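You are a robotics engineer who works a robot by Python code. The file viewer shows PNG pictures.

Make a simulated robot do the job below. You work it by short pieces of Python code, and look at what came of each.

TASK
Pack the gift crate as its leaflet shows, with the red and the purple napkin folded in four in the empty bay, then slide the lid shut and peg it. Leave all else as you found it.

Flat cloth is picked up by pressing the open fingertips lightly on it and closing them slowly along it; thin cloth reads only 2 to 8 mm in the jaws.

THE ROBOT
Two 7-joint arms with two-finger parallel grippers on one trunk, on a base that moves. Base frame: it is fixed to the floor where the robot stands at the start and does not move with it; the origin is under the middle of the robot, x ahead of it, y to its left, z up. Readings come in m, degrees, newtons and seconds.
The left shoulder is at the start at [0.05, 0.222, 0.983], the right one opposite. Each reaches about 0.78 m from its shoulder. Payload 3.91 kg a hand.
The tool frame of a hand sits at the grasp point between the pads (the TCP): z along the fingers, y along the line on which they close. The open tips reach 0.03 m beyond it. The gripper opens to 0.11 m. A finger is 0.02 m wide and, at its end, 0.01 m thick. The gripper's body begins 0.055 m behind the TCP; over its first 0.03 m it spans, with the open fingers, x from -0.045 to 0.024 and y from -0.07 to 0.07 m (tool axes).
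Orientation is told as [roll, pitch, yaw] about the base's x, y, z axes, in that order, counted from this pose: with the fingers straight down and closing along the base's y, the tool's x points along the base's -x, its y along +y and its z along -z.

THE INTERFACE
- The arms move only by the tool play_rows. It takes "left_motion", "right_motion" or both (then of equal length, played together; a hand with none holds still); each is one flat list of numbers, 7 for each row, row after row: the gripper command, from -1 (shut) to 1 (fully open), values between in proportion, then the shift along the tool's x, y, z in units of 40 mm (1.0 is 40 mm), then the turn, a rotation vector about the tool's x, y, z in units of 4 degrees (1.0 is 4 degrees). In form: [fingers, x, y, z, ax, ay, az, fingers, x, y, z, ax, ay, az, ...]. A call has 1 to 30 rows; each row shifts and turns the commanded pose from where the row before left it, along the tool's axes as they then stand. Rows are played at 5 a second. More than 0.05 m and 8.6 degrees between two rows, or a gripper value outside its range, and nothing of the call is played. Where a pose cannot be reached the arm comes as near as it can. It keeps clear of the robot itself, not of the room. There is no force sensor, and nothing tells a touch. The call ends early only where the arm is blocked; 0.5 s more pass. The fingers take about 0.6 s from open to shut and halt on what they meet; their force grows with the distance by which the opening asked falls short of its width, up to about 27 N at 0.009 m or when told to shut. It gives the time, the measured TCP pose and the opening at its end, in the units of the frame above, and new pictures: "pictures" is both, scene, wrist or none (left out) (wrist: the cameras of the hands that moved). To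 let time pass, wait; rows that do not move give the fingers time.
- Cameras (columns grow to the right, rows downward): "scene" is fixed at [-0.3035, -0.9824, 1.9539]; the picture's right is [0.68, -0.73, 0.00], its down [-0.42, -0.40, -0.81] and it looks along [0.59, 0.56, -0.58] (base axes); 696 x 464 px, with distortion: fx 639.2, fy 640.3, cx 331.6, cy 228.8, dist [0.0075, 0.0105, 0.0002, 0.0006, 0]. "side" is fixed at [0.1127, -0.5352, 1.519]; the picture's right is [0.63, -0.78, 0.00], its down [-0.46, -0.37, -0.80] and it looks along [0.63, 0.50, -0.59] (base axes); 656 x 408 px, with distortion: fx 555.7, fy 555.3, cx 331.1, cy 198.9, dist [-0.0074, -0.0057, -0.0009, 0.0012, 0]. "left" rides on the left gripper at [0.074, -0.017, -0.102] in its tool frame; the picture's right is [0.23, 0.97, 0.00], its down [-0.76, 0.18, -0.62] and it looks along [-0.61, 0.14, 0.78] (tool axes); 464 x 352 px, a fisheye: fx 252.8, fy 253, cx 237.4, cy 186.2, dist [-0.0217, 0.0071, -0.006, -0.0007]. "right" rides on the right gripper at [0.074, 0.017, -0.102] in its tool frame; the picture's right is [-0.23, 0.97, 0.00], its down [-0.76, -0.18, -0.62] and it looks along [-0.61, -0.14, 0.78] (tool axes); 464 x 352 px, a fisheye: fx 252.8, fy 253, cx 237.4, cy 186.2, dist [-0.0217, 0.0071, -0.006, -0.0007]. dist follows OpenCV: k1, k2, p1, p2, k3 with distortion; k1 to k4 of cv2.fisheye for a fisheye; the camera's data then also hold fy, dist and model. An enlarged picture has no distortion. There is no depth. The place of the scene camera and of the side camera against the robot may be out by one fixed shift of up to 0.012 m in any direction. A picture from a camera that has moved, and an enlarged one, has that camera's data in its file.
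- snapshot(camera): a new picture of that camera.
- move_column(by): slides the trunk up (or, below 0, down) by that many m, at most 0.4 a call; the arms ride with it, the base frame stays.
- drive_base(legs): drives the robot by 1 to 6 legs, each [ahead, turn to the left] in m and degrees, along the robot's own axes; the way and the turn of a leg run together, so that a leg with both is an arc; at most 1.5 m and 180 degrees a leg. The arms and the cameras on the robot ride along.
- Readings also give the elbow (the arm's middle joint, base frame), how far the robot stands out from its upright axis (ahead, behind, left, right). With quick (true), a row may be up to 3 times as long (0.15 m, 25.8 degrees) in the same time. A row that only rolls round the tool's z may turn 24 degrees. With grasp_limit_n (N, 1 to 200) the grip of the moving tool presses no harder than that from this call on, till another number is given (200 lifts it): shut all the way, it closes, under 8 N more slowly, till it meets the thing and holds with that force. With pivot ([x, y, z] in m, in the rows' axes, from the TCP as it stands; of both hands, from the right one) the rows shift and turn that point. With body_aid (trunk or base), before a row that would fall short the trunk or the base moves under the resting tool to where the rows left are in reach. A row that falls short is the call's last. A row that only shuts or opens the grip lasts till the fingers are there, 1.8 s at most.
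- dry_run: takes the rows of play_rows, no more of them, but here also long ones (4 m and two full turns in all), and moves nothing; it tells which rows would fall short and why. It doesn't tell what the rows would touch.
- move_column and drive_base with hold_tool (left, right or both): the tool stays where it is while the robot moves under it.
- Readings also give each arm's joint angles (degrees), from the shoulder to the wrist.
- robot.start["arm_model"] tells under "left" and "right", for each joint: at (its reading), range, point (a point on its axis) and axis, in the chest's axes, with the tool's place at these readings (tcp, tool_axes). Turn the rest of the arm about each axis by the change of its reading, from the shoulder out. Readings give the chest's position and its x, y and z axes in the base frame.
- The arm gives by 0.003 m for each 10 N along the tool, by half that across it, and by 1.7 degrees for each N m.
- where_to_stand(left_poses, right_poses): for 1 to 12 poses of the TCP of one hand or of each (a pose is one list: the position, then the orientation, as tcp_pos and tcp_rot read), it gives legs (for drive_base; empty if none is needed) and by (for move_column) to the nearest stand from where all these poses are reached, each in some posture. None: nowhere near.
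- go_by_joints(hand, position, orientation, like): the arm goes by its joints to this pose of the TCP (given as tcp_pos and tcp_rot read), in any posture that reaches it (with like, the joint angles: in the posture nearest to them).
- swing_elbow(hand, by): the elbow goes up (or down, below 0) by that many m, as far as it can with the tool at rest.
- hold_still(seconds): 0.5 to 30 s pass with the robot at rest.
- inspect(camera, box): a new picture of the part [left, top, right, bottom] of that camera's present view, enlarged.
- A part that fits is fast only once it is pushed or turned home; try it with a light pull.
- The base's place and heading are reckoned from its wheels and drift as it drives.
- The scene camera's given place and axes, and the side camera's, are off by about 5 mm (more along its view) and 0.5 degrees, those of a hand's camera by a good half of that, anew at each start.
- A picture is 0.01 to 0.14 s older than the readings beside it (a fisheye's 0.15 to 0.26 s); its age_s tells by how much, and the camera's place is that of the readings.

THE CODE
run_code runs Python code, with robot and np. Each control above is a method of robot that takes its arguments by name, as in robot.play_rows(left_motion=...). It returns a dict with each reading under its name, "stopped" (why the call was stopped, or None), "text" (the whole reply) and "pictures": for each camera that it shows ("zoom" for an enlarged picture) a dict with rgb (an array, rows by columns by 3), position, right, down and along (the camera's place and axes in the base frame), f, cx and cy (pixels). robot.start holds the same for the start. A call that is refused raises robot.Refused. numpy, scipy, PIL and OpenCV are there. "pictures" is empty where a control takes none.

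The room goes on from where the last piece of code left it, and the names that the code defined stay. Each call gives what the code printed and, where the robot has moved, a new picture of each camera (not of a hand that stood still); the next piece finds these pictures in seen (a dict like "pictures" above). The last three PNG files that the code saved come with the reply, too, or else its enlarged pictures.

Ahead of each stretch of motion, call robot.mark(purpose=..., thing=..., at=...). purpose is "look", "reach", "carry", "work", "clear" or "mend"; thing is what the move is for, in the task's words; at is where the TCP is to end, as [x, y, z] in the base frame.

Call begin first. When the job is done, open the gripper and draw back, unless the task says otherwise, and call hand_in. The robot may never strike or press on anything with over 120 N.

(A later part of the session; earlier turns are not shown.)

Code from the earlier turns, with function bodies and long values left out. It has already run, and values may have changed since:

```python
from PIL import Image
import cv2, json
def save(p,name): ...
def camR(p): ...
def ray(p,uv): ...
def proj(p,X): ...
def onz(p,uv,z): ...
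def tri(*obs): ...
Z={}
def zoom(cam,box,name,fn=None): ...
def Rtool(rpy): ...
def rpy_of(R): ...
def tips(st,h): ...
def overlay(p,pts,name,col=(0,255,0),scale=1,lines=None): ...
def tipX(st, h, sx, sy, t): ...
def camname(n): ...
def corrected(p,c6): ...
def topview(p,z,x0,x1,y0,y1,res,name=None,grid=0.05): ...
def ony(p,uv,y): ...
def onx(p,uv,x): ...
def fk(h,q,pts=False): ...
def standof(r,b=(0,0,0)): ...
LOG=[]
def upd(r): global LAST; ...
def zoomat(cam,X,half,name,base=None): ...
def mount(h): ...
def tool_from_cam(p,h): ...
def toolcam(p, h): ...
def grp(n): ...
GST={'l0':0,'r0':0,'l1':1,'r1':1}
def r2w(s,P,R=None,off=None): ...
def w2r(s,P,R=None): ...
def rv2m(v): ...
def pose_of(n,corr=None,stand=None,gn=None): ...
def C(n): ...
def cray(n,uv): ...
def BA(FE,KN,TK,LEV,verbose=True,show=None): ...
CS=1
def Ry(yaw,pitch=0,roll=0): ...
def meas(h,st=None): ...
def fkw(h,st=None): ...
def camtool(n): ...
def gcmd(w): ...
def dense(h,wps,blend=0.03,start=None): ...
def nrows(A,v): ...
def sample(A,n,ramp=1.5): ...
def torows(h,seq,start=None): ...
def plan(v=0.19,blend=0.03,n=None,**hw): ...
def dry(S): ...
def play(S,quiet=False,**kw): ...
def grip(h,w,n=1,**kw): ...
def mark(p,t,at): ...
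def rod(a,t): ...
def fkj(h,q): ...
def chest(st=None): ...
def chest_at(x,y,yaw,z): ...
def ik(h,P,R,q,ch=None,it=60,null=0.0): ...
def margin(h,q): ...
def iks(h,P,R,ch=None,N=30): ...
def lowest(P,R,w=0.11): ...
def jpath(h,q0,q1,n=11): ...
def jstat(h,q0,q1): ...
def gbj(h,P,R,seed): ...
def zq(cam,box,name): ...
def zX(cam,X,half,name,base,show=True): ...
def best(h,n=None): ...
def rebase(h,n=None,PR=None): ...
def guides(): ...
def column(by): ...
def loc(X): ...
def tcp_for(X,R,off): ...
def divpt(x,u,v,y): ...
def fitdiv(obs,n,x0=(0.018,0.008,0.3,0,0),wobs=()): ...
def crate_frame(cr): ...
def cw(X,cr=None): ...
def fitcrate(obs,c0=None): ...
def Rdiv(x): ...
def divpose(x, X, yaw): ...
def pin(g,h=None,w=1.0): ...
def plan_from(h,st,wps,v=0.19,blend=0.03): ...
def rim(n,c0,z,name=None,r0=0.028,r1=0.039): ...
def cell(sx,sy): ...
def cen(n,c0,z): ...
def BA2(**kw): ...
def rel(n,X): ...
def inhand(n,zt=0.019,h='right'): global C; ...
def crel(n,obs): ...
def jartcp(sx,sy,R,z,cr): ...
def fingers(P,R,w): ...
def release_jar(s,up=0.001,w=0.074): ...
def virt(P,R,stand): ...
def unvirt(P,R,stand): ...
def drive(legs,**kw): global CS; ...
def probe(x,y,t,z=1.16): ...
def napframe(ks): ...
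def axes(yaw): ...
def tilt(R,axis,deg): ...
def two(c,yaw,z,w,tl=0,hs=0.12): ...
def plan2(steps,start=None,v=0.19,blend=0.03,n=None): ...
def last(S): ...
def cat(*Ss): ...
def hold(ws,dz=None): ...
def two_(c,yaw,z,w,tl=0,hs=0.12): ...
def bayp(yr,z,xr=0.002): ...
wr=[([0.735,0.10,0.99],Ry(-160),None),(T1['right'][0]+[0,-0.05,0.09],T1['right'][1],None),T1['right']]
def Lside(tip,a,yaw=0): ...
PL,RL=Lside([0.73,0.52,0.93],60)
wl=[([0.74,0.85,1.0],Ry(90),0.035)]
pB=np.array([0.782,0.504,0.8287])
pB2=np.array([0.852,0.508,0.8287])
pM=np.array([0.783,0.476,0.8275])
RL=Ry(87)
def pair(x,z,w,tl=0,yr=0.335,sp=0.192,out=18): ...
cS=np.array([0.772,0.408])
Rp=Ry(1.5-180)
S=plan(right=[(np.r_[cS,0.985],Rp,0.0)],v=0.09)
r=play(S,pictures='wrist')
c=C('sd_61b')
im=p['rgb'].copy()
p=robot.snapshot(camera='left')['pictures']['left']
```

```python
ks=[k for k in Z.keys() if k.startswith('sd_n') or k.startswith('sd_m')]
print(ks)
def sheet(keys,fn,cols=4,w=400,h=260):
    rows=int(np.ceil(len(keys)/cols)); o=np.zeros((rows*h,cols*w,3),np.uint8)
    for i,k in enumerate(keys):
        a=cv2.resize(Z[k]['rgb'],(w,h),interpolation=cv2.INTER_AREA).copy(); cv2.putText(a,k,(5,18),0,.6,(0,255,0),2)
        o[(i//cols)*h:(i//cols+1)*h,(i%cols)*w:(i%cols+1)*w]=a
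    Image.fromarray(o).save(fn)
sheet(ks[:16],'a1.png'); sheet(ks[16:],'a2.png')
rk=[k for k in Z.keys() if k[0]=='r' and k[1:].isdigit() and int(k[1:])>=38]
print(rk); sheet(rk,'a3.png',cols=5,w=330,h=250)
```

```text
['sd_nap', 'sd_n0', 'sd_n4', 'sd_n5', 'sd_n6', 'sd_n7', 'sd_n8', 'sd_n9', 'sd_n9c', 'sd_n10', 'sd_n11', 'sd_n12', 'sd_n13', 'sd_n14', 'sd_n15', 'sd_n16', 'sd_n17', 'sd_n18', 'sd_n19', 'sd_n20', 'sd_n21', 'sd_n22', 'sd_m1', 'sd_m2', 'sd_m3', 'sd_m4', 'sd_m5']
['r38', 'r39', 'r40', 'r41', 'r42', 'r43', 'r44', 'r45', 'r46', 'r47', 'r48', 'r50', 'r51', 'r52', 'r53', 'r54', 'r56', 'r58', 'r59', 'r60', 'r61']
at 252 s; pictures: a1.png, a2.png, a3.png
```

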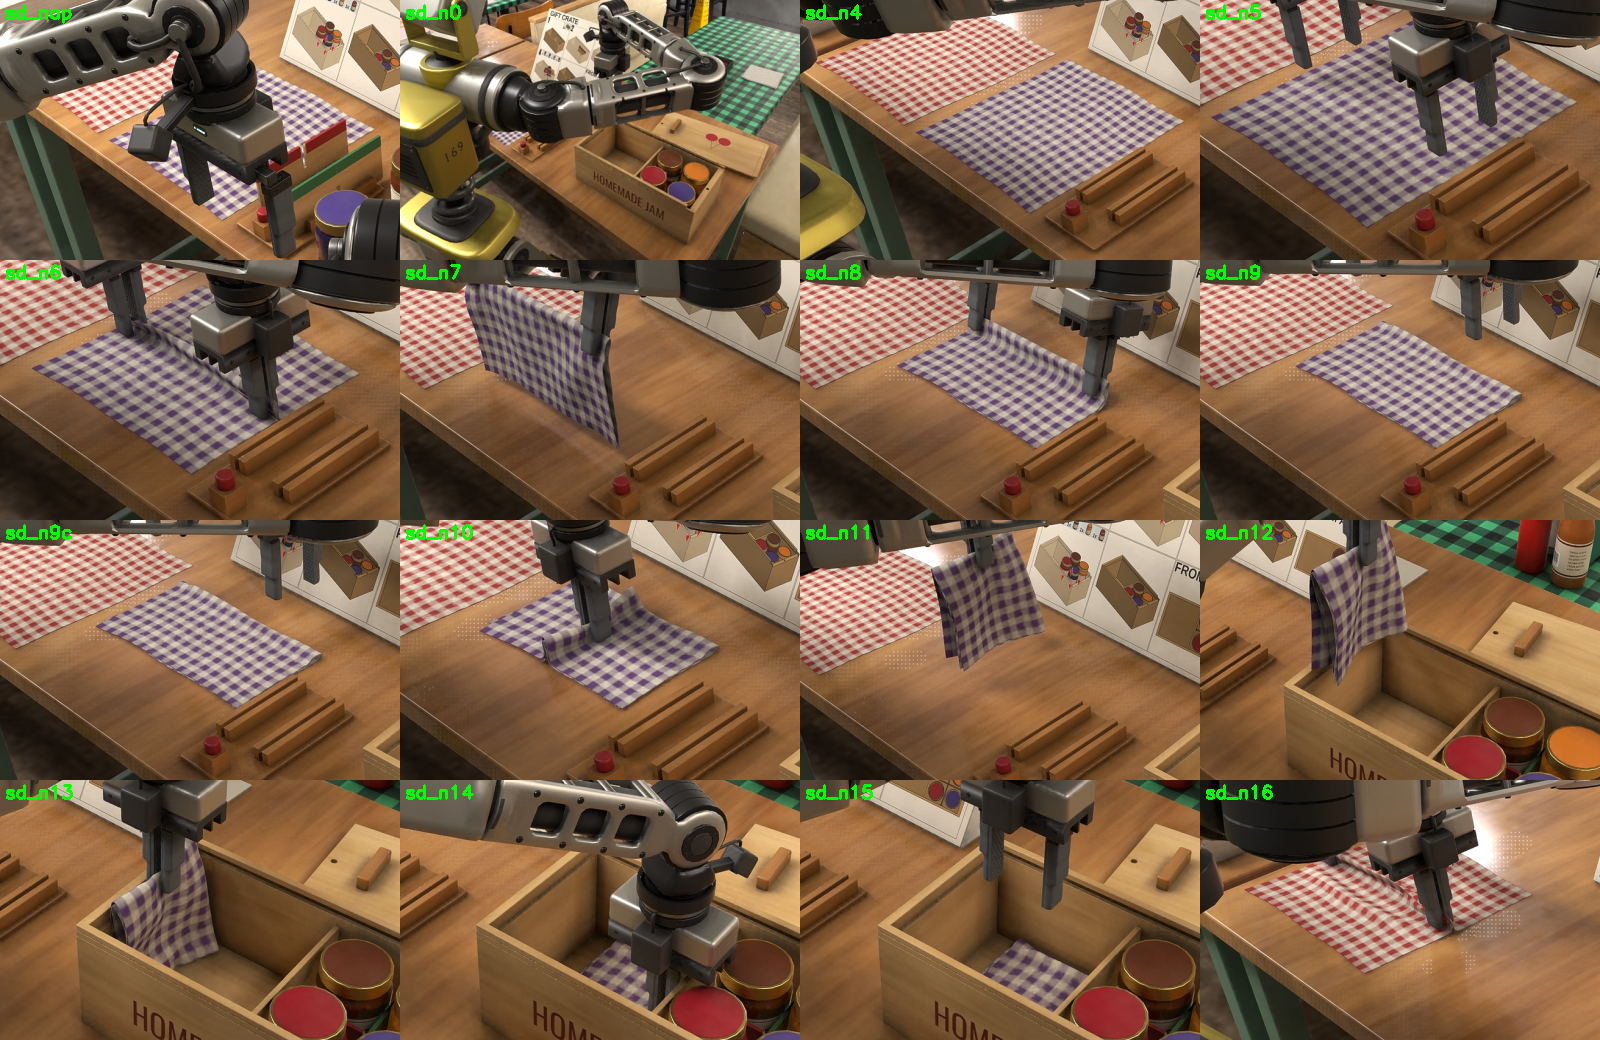

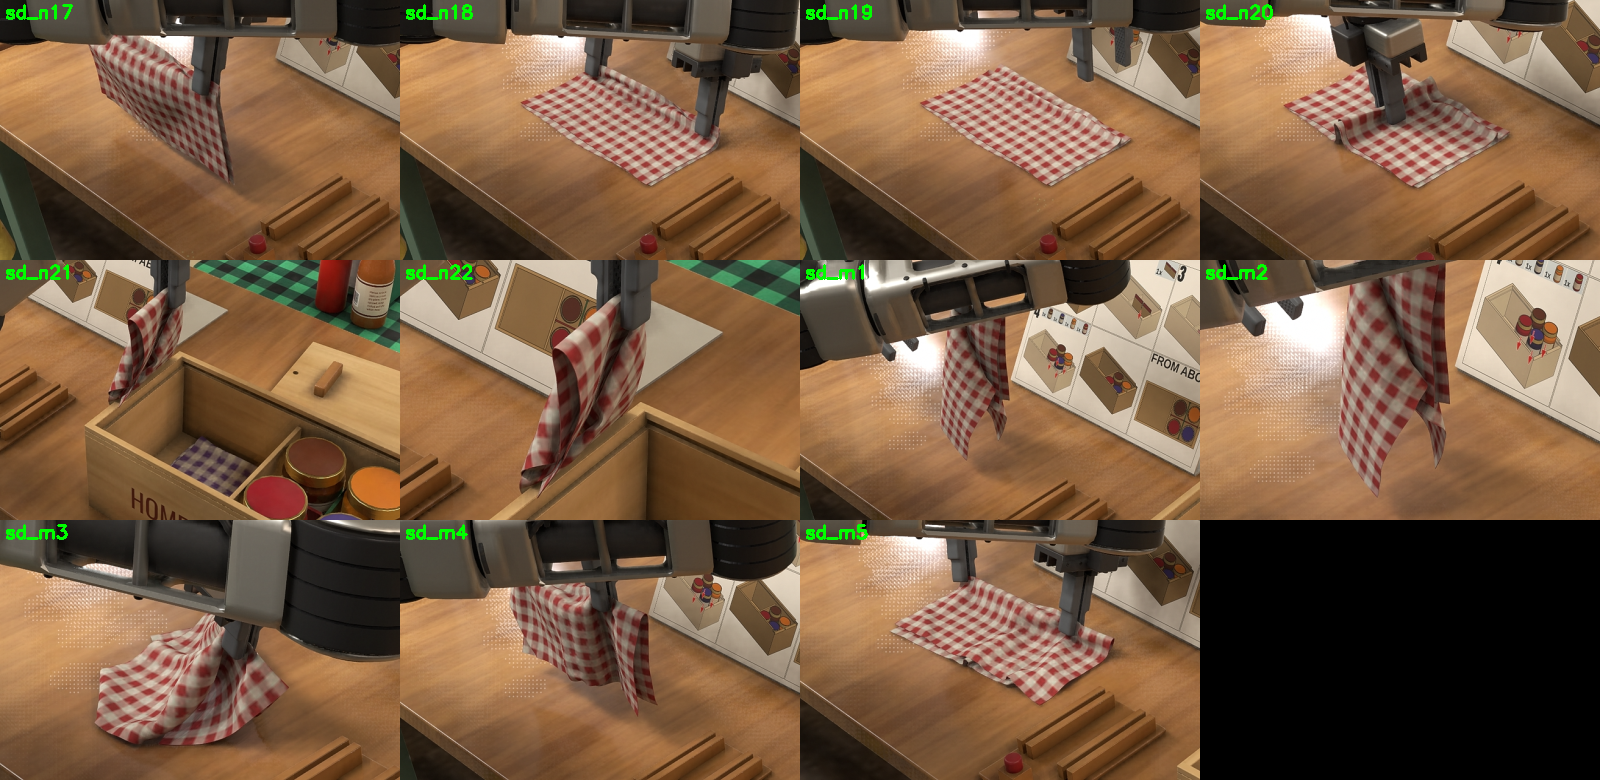

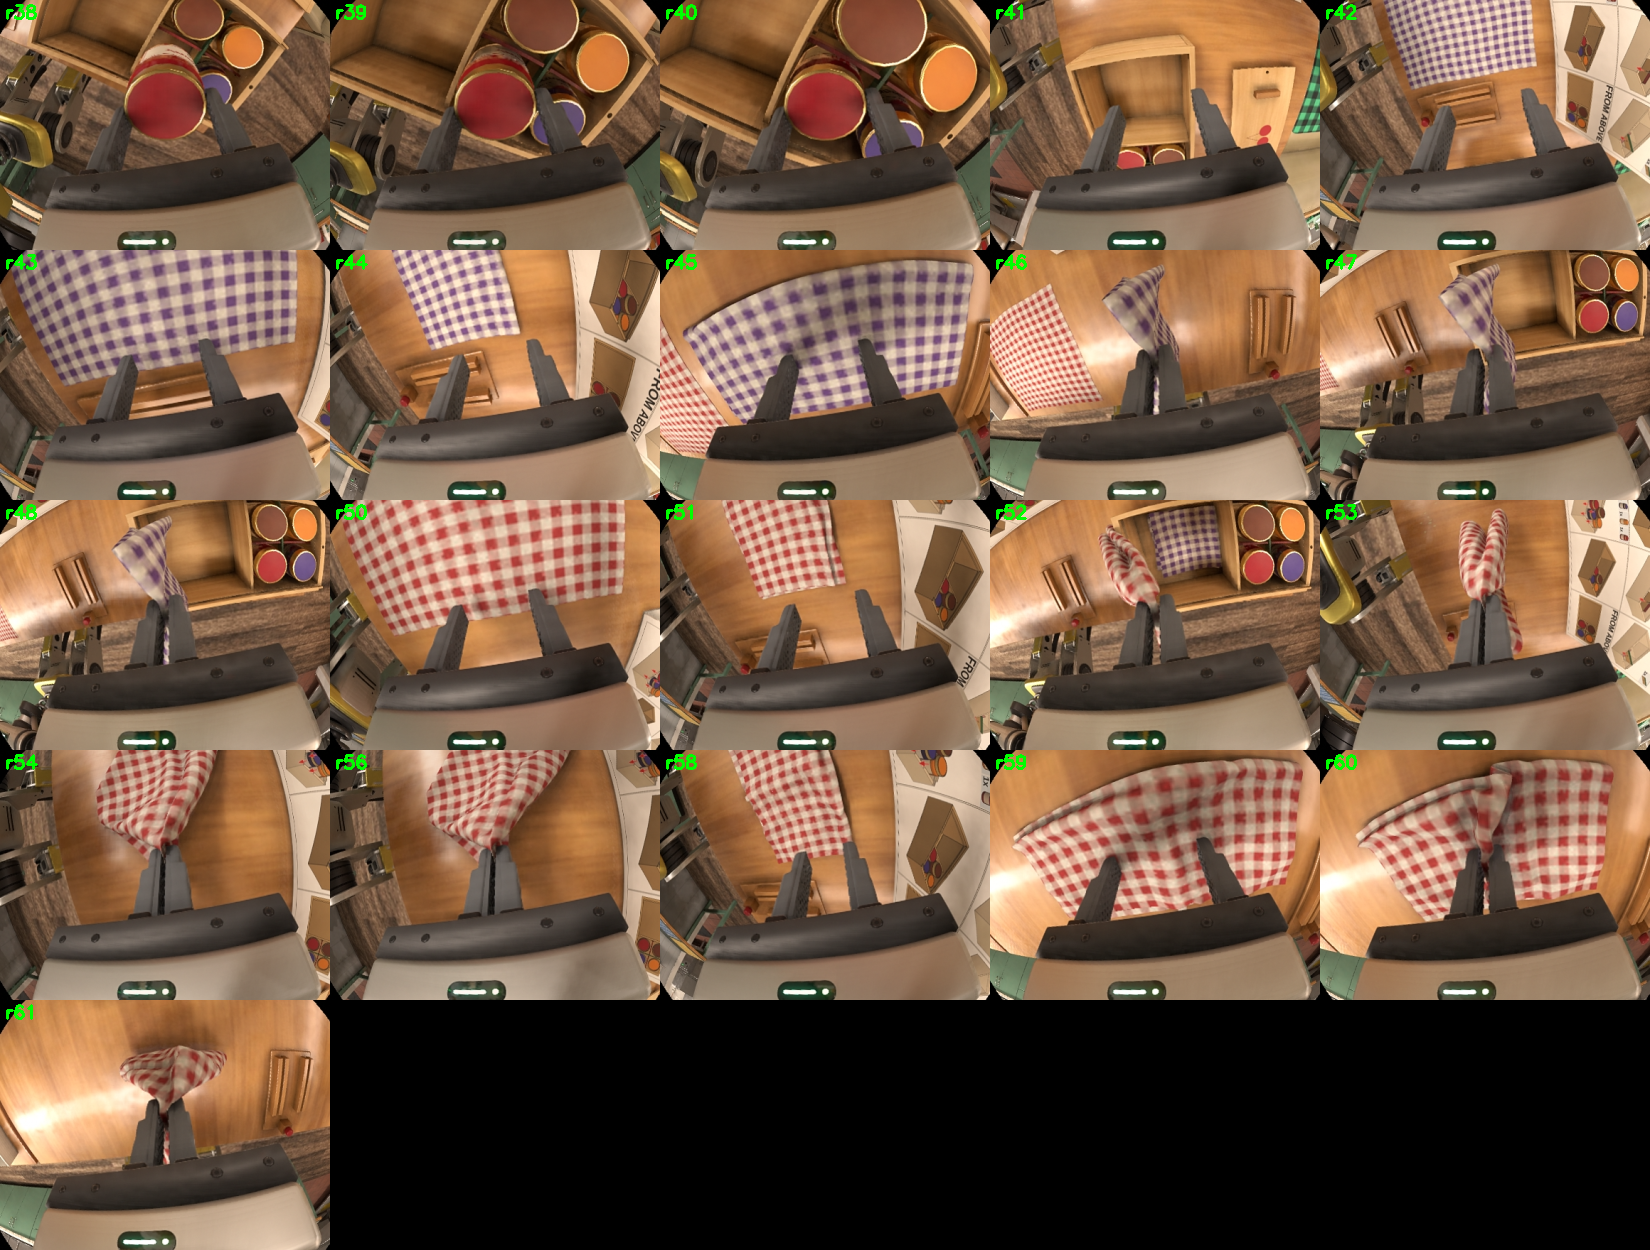

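```python
sheet(['sd_n10','sd_n11','sd_n20','sd_60'],'a1.png',cols=2,w=820,h=515)
p=zoom('right',[200,120,280,240],'r61y')
Image.fromarray(p['rgb']).resize((928,928),Image.LANCZOS).save('a2.png')
sheet(['r46','r52','r53','r54','r60','r61'],'a3.png',cols=3,w=580,h=440)
```

```text
at 252 s; pictures: r61y.png, a2.png, a3.png
```

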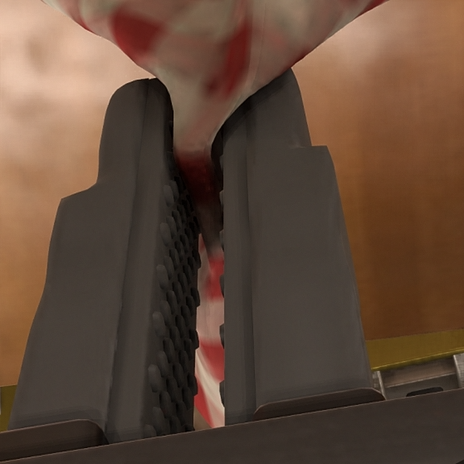

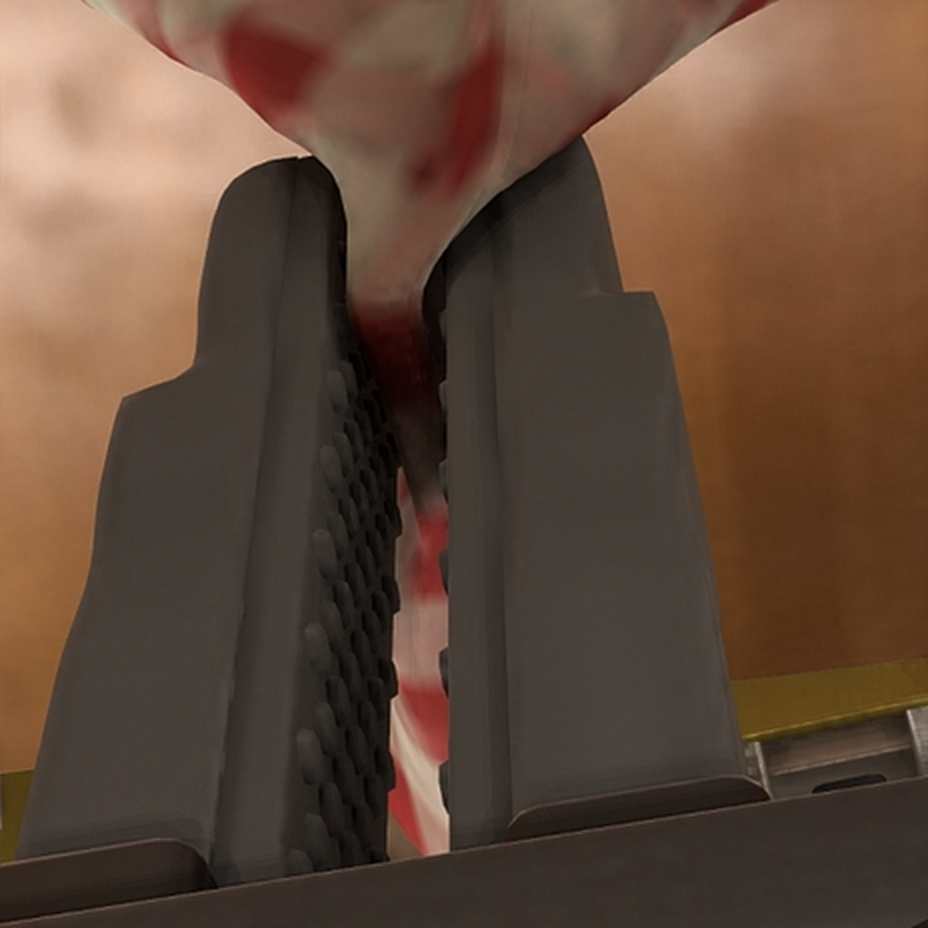

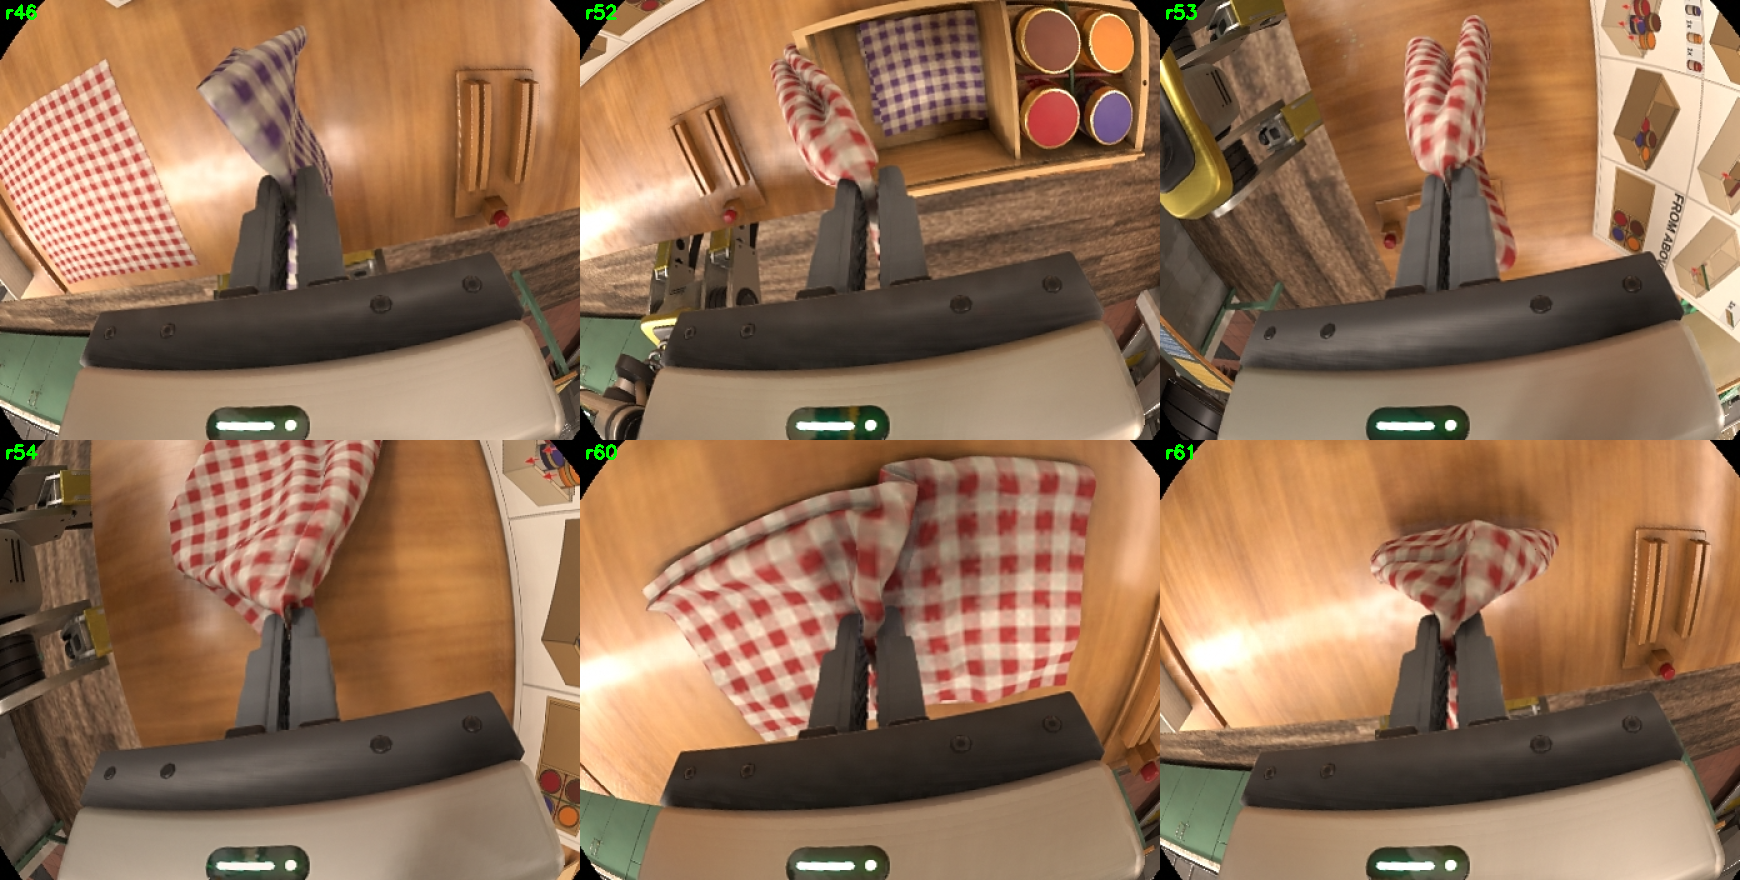

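View a1.png

```text
The path a1.png is not an absolute path, it should start with `/`. Maybe you meant /a1.png?
```

```python
sheet(['sd_n10','sd_n11','sd_n20','sd_60'],'b1.png',cols=2,w=820,h=515)
sheet(['sd_m1','sd_m3','sd_m4','sd_m5'],'b2.png',cols=2,w=820,h=515)
import os; print(os.getcwd())
```

```text
/workdir/runs/start0
at 252 s; pictures: b1.png, b2.png
```

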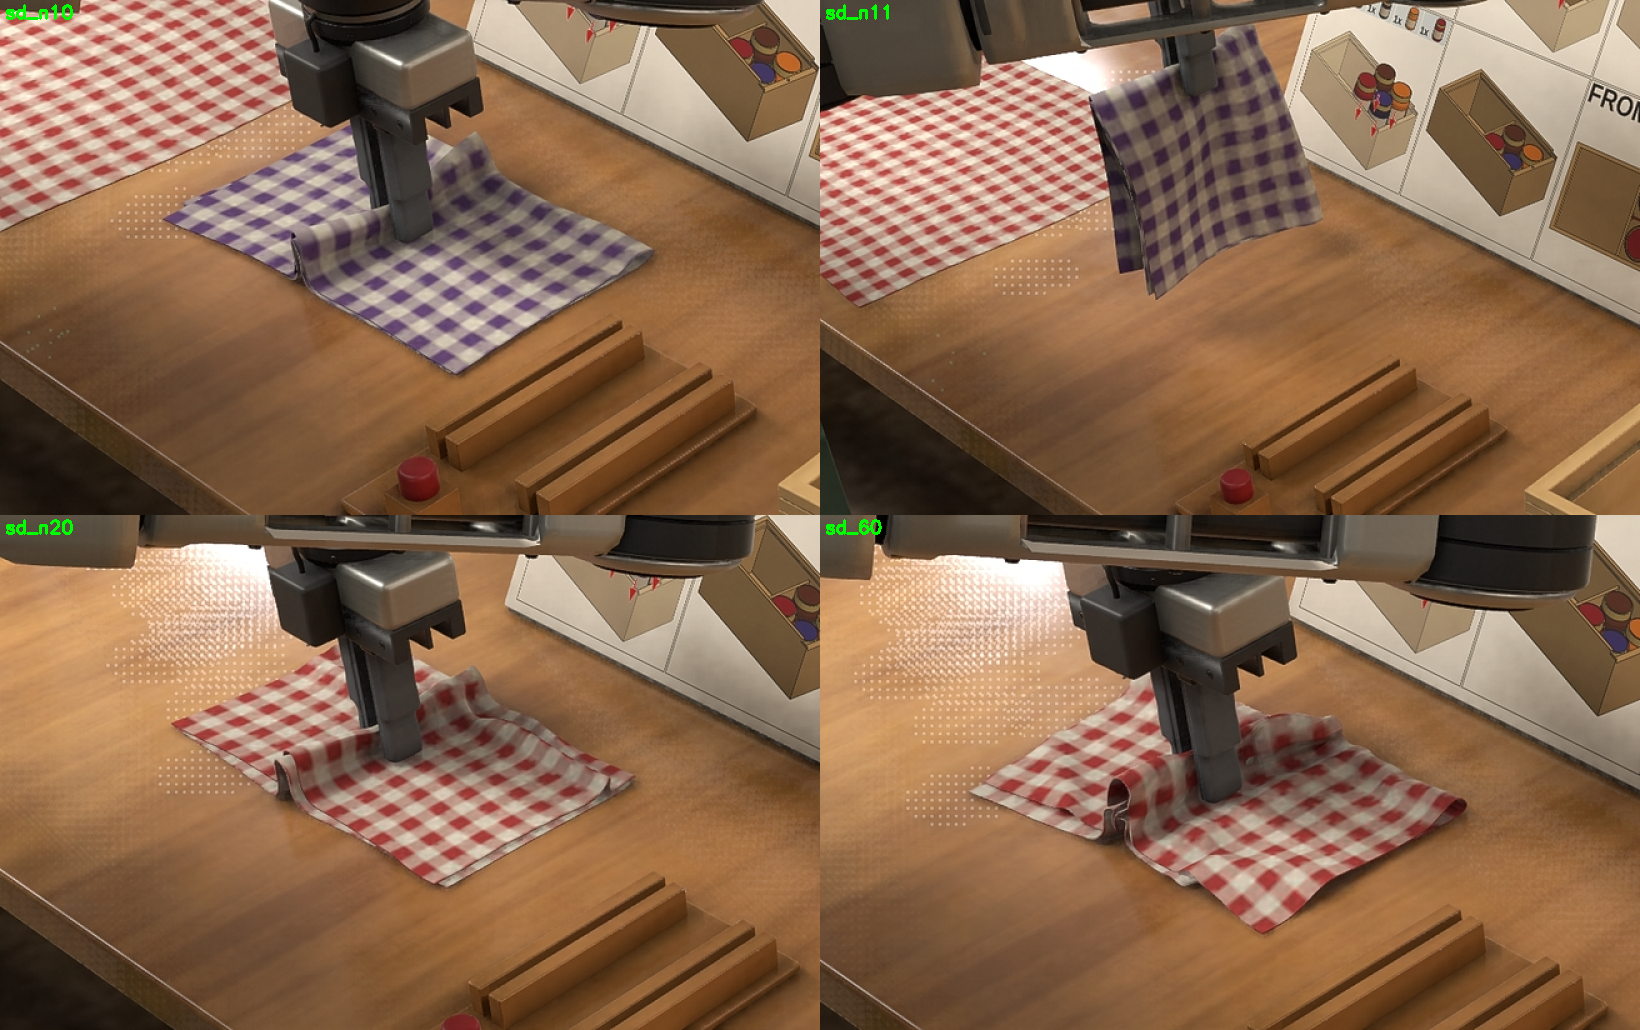

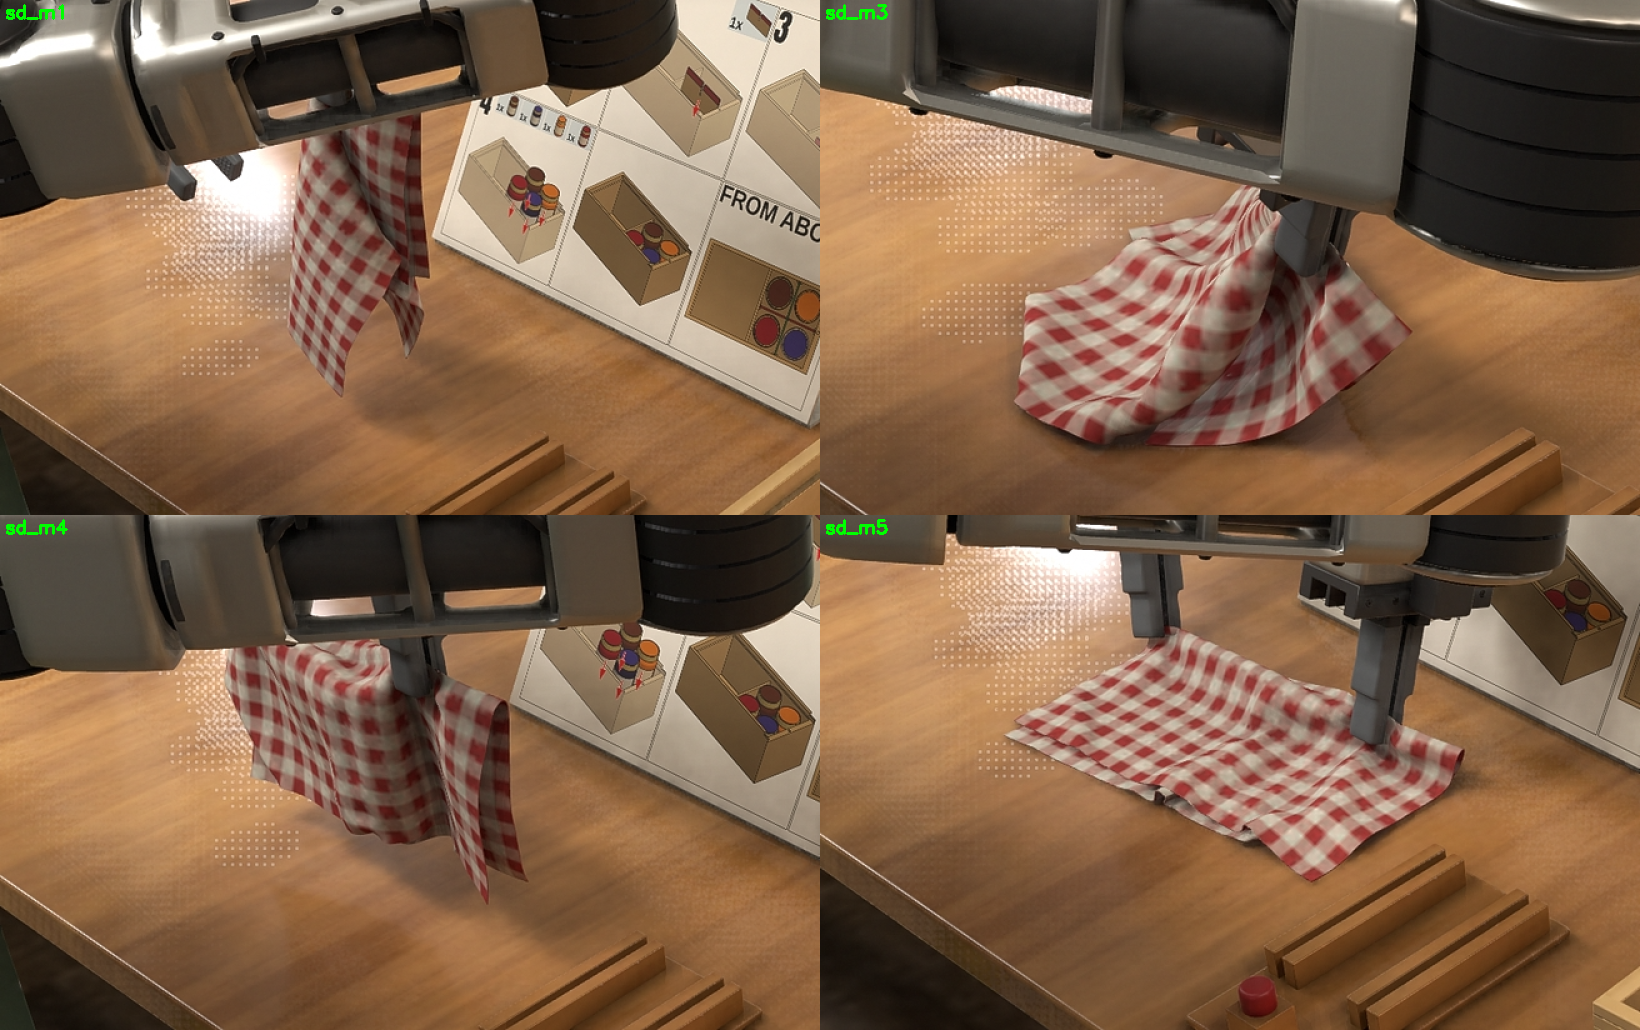

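```python
r=robot.snapshot(camera='scene'); print(r['text']); print({k:v for k,v in r.items() if k not in('pictures','text')})
p=zoom('scene',[222,150,298,226],'sc_61b')
Image.fromarray(p['rgb']).resize((p['rgb'].shape[1]*2,p['rgb'].shape[0]*2),Image.LANCZOS).save('b1.png')
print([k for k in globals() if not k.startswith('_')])
```

```text
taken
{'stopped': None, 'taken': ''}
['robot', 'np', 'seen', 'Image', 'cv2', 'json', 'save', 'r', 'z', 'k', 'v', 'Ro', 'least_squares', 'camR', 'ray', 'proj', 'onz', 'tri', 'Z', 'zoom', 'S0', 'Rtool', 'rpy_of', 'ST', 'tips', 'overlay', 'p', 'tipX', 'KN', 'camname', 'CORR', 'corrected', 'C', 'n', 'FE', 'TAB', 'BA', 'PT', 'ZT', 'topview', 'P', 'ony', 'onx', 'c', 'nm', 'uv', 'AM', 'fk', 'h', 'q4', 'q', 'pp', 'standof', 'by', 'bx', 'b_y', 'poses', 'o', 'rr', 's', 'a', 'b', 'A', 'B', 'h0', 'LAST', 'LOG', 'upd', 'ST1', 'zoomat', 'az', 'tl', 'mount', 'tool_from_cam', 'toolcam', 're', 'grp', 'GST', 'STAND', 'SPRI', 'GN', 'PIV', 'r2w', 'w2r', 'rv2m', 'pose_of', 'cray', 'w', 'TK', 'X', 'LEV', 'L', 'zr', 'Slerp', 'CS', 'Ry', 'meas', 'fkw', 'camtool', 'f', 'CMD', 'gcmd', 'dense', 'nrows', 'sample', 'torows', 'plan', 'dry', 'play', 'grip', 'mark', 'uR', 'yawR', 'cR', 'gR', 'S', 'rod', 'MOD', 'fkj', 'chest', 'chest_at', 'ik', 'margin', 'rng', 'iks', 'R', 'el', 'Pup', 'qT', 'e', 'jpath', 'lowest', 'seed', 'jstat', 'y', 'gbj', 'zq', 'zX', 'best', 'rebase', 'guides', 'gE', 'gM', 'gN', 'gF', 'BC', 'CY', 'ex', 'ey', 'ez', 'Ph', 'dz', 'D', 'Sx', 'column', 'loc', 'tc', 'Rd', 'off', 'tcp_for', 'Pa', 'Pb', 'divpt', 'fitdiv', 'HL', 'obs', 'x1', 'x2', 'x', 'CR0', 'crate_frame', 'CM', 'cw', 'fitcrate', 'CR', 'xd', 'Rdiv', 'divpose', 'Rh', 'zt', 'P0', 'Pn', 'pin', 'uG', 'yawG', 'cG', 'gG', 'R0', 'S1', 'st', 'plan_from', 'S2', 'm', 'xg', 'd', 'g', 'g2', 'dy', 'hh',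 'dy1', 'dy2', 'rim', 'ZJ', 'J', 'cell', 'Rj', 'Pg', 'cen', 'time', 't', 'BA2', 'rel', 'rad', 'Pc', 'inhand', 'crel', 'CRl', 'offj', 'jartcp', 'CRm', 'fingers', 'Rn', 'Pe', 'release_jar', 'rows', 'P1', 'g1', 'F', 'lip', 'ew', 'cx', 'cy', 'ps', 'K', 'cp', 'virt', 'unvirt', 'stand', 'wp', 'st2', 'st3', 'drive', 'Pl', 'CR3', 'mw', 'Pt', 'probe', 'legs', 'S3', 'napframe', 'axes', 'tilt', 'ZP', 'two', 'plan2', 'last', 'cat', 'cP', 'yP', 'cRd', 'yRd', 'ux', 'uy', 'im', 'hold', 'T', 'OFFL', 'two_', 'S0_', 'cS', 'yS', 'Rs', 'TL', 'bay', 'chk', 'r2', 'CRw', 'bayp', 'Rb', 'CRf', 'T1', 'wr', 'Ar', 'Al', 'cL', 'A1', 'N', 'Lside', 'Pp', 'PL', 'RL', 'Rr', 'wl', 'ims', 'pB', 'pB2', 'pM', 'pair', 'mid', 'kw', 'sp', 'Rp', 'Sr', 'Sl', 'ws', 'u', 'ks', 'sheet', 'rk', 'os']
at 252 s; pictures: sc_61b.png, b1.png
```

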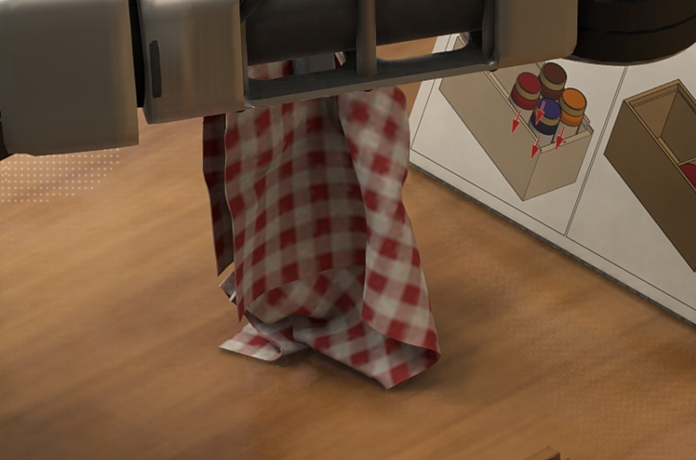

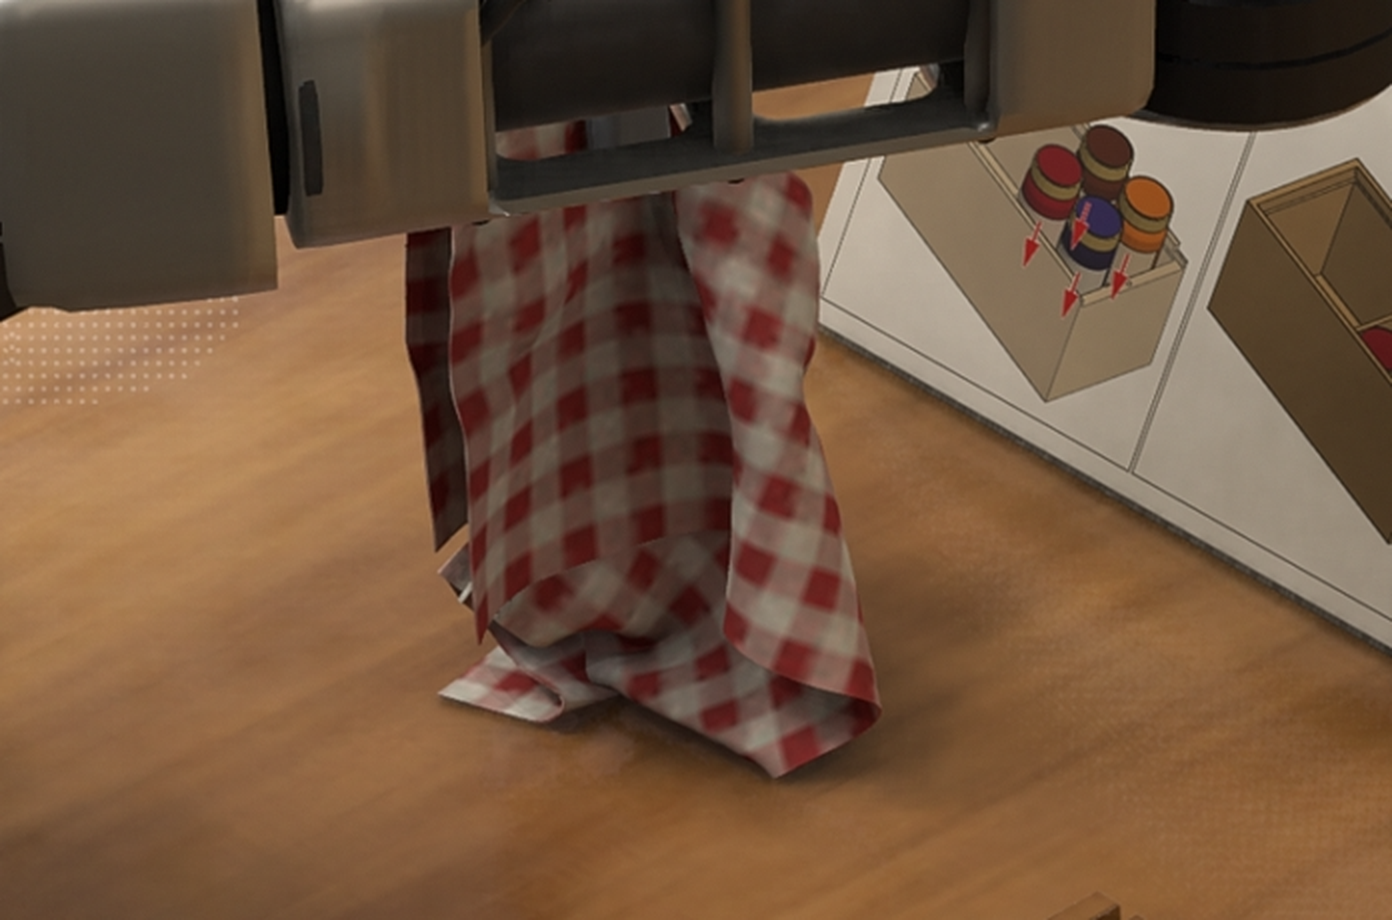

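```python
print(type(LOG),len(LOG))
for e in LOG[-48:]:
    try: print(e['time_s'],'R',e['right_grip_width'],np.round(e['right_tcp_pos'],3),'L',e['left_grip_width'],np.round(e['left_tcp_pos'],3))
    except Exception as ex_: print(type(e), list(e.keys()) if hasattr(e,'keys') else e); break
```

```text
<class 'list'> 87
85.8 R 0.0667 [ 0.758 -0.33   0.927] L 0.1099 [0.602 0.461 1.16 ]
86.7 R 0.0737 [ 0.756 -0.329  0.925] L 0.1099 [0.602 0.461 1.16 ]
88.9 R 0.0944 [ 0.756 -0.319  1.04 ] L 0.1099 [0.602 0.461 1.16 ]
91.1 R 0.0944 [ 0.933 -0.006  1.041] L 0.1099 [0.411 0.595 1.159]
93.7 R 0.0944 [ 1.096 -0.015  0.957] L 0.1099 [0.411 0.595 1.16 ]
95.7 R 0.0673 [ 1.095 -0.028  0.92 ] L 0.1099 [0.411 0.595 1.16 ]
99.1 R 0.0673 [ 0.9   -0.002  1.068] L 0.1099 [0.411 0.595 1.16 ]
101.2 R 0.0673 [ 0.769 -0.283  1.067] L 0.1099 [0.682 0.482 1.158]
103.5 R 0.0673 [ 0.673 -0.251  1.051] L 0.1099 [0.683 0.481 1.159]
105.1 R 0.0673 [ 0.671 -0.25   0.957] L 0.1099 [0.683 0.481 1.159]
106.6 R 0.0673 [ 0.672 -0.253  0.925] L 0.1099 [0.683 0.481 1.159]
107.4 R 0.0745 [ 0.674 -0.256  0.927] L 0.1099 [0.683 0.481 1.159]
110.1 R 0.061 [ 0.754 -0.056  1.052] L 0.1099 [0.683 0.481 1.159]
119.3 R 0.061 [0.788 0.286 1.052] L 0.1099 [0.791 0.825 1.159]
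122.9 R 0.0564 [0.738 0.261 0.851] L 0.0568 [0.752 0.5   0.852]
124.0 R 0.0567 [0.739 0.262 0.832] L 0.0568 [0.754 0.503 0.831]
132.2 R 0.0021 [0.739 0.262 0.831] L 0.0083 [0.752 0.501 0.831]
135.1 R 0.0021 [0.682 0.266 0.966] L 0.0022 [0.694 0.506 0.965]
138.5 R 0.0021 [0.828 0.258 0.839] L 0.0022 [0.839 0.498 0.837]
141.0 R 0.05 [0.828 0.259 0.927] L 0.0504 [0.841 0.497 0.927]
145.0 R 0.0559 [0.778 0.381 0.831] L 0.0564 [0.762 0.812 0.946]
148.5 R 0.0069 [0.779 0.381 0.835] L 0.0564 [0.762 0.812 0.946]
151.0 R 0.0069 [0.778 0.379 0.987] L 0.0564 [0.762 0.812 0.946]
156.3 R 0.0069 [ 0.729 -0.069  1.085] L 0.0564 [0.762 0.812 0.946]
160.1 R 0.0069 [ 0.733 -0.058  0.954] L 0.0564 [0.762 0.812 0.946]
163.5 R 0.0069 [ 0.733 -0.184  0.858] L 0.0564 [0.762 0.812 0.946]
166.3 R 0.0563 [ 0.73  -0.128  0.982] L 0.0564 [0.762 0.812 0.946]
171.0 R 0.0563 [0.753 0.572 0.853] L 0.0564 [0.762 0.813 0.851]
172.2 R 0.0563 [0.752 0.573 0.831] L 0.0564 [0.763 0.812 0.83 ]
176.9 R 0.0025 [0.754 0.574 0.834] L 0.0022 [0.763 0.812 0.83 ]
181.0 R 0.0025 [0.69  0.318 0.966] L 0.0022 [0.702 0.555 0.967]
184.0 R 0.0025 [0.836 0.312 0.839] L 0.0022 [0.847 0.55  0.836]
186.7 R 0.0505 [0.837 0.31  0.928] L 0.0502 [0.849 0.549 0.926]
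190.7 R 0.0555 [0.787 0.436 0.831] L 0.0554 [0.736 0.755 1.078]
199.1 R 0.0082 [0.785 0.436 0.834] L 0.0554 [0.736 0.755 1.078]
205.4 R 0.0082 [ 0.732 -0.079  1.085] L 0.0554 [0.736 0.755 1.078]
210.8 R 0.0022 [0.754 0.352 1.068] L 0.0306 [0.748 0.541 0.946]
220.9 R 0.0022 [0.754 0.303 0.907] L 0.0346 [0.757 0.613 0.958]
223.3 R 0.0022 [0.753 0.303 0.907] L 0.0002 [0.801 0.498 0.831]
226.6 R 0.0022 [0.754 0.303 0.907] L 0.0455 [0.807 0.477 0.883]
228.1 R 0.0022 [0.753 0.303 0.907] L 0.042 [0.802 0.47  0.831]
230.9 R 0.0022 [0.754 0.303 0.907] L 0.0029 [0.799 0.47  0.833]
234.0 R 0.0022 [0.735 0.329 0.993] L 0.0029 [0.737 0.53  0.989]
238.6 R 0.0022 [0.845 0.328 0.843] L 0.0029 [0.847 0.54  0.838]
241.0 R 0.0302 [0.856 0.327 0.938] L 0.0296 [0.857 0.538 0.932]
245.2 R 0.07 [0.787 0.403 0.831] L 0.0296 [0.736 0.754 1.08 ]
249.2 R 0.0071 [0.787 0.402 0.834] L 0.0296 [0.736 0.754 1.08 ]
251.7 R 0.0071 [0.787 0.401 0.987] L 0.0296 [0.736 0.754 1.08 ]
at 252 s; pictures: none, as the robot has not moved
```

```python
def show(w):
    for e in w: print(np.round(e[0],3) if e[0] is not None else None, None if e[1] is None else np.round(rpy_of(e[1]),0), e[2])
print('wr');show(wr);print('wl');show(wl)
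print(PL,np.round(rpy_of(RL)),pB,pB2,pM)
sheet(['l54','l55','l56','l57'] if 'l55' in Z else [k for k in Z if k[0]=='l' and k[1:].isdigit()][-4:],'b1.png',cols=2,w=696,h=528)
print([k for k in Z if k[0]=='l'])
```

```text
wr
[0.735 0.1   0.99 ] [   0.    0. -160.] None
[0.736 0.529 0.941] [  0.   0. -92.] None
[0.736 0.579 0.851] [  0.   0. -92.] 0.056
wl
[0.74 0.85 1.  ] [ 0.  0. 90.] 0.035
[0.73  0.546 0.945] [ 0.  0. 87.] [0.782  0.504  0.8287] [0.852  0.508  0.8287] [0.783  0.476  0.8275]
['l0a', 'l0b', 'l0', 'l1', 'l1a', 'l3', 'l34', 'l37', 'l42', 'l42a', 'l43', 'l44', 'l50', 'l51', 'l53', 'l53a', 'l53b', 'l54', 'l54a', 'l54b', 'l55a', 'l56', 'l56a', 'l57a', 'l58']
at 252 s; pictures: b1.png
```

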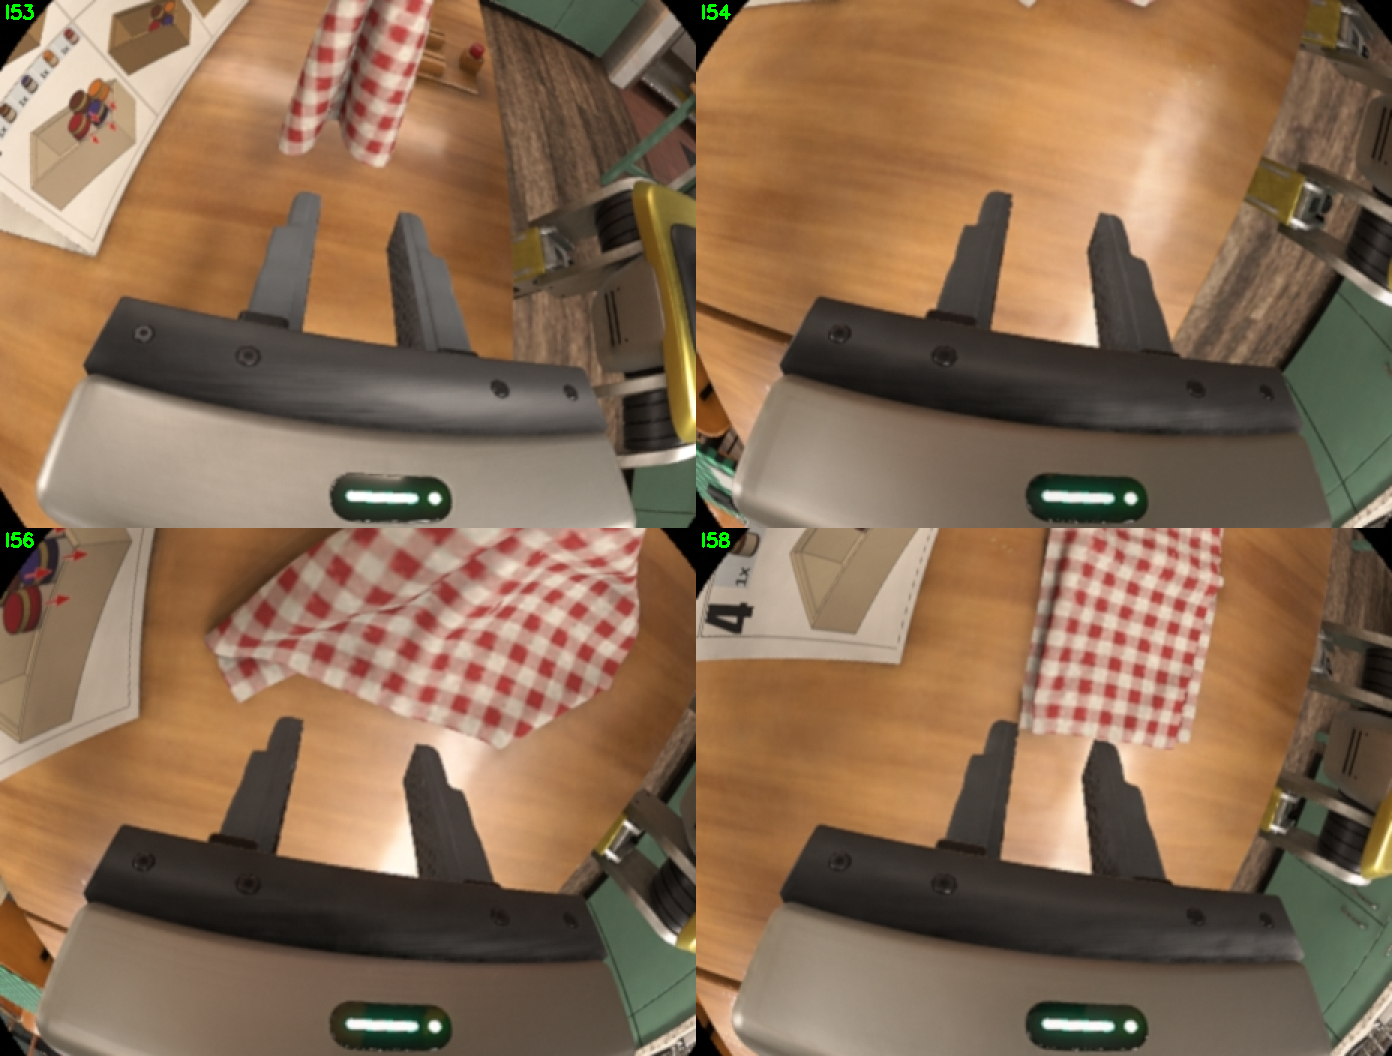

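```python
Rh_=Ry(-180)
S=plan(right=[(np.array([0.785,0.43,1.05]),Rh_,0.0),(np.array([0.81,0.49,1.09]),Rh_,0.0)],v=0.12)
S2={'right':plan_from('right',S['right'][-1],[(np.array([0.80,0.49,1.05]),Rh_,0.0),(np.array([0.70,0.49,0.95]),Rh_,0.0),(np.array([0.63,0.49,0.875]),Rh_,0.0)],v=0.12)}
r=dry(cat(S,S2))
if 'every row' in r['text']:
    mark('mend','red napkin',S['right'][-1][0])
    r=play(S,pictures='wrist'); Z['r62']=r['pictures']['right'];GST['r62']=CS
    p=zoom('side',[95,45,285,205],'sd_62')
```

```text
rows 22 | every row is in reach
right at [0.8084 0.4902 1.0929] [  -0.3    0.3 -179.9] err mm [-1.6  0.2  2.9] deg [ 0.3 -0.3  0.1] w 0.0071 q [101.8, 18.5, -81.8, 93.9, -78.1, 100.6, 82.4] elbow [0.7654, 0.2089, 1.2202] chest z 1.1632 t 254.1
at 254 s; pictures: scene, right, side, sd_62.png
```

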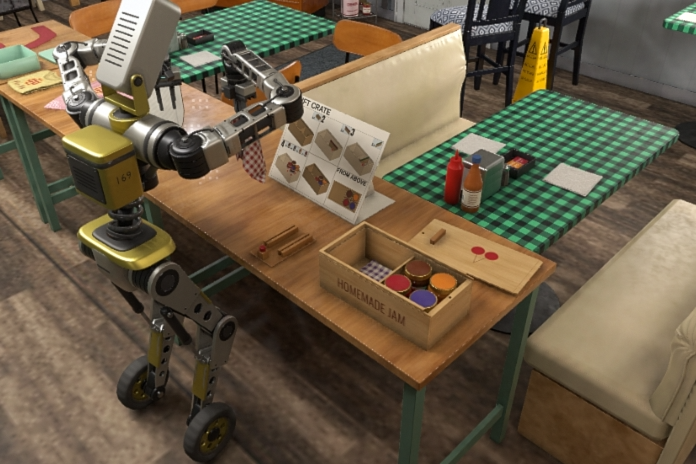

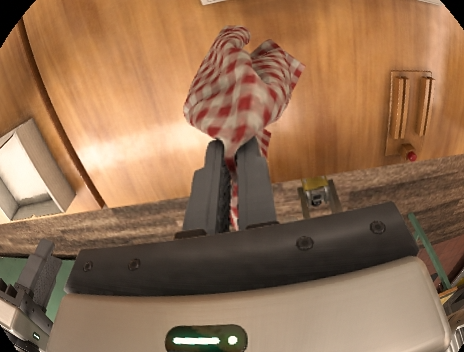

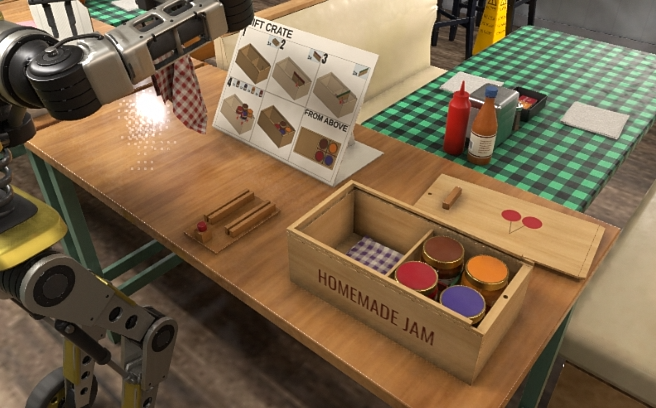

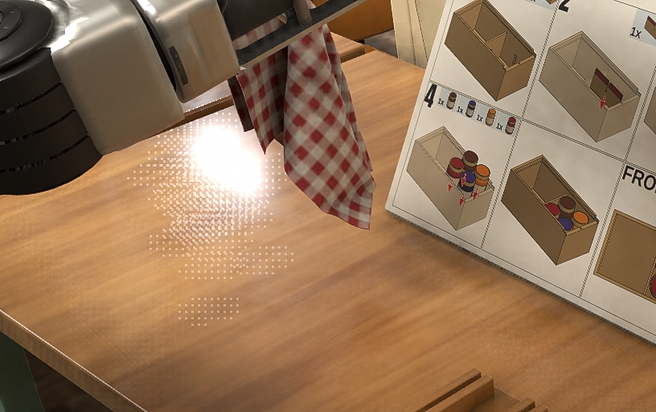

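```python
Z['r62']=seen['right'];GST['r62']=CS
p=zoom('right',[165,15,315,165],'r62z'); Image.fromarray(p['rgb']).resize((928,928),Image.LANCZOS).save('b1.png')
p=zoom('side',[135,45,235,145],'sd_62b'); Image.fromarray(p['rgb']).resize((1312,824),Image.LANCZOS).save('b2.png')
for nm,uv in [('sd_62',(370,228))]:
    for x in [0.80,0.83,0.86,0.89]: print(np.round(onx(C(nm),uv,x),3))
```

```text
[0.8   0.388 0.878]
[0.83  0.428 0.851]
[0.86  0.468 0.823]
[0.89  0.508 0.795]
at 257 s; pictures: b1.png, sd_62b.png, b2.png
```

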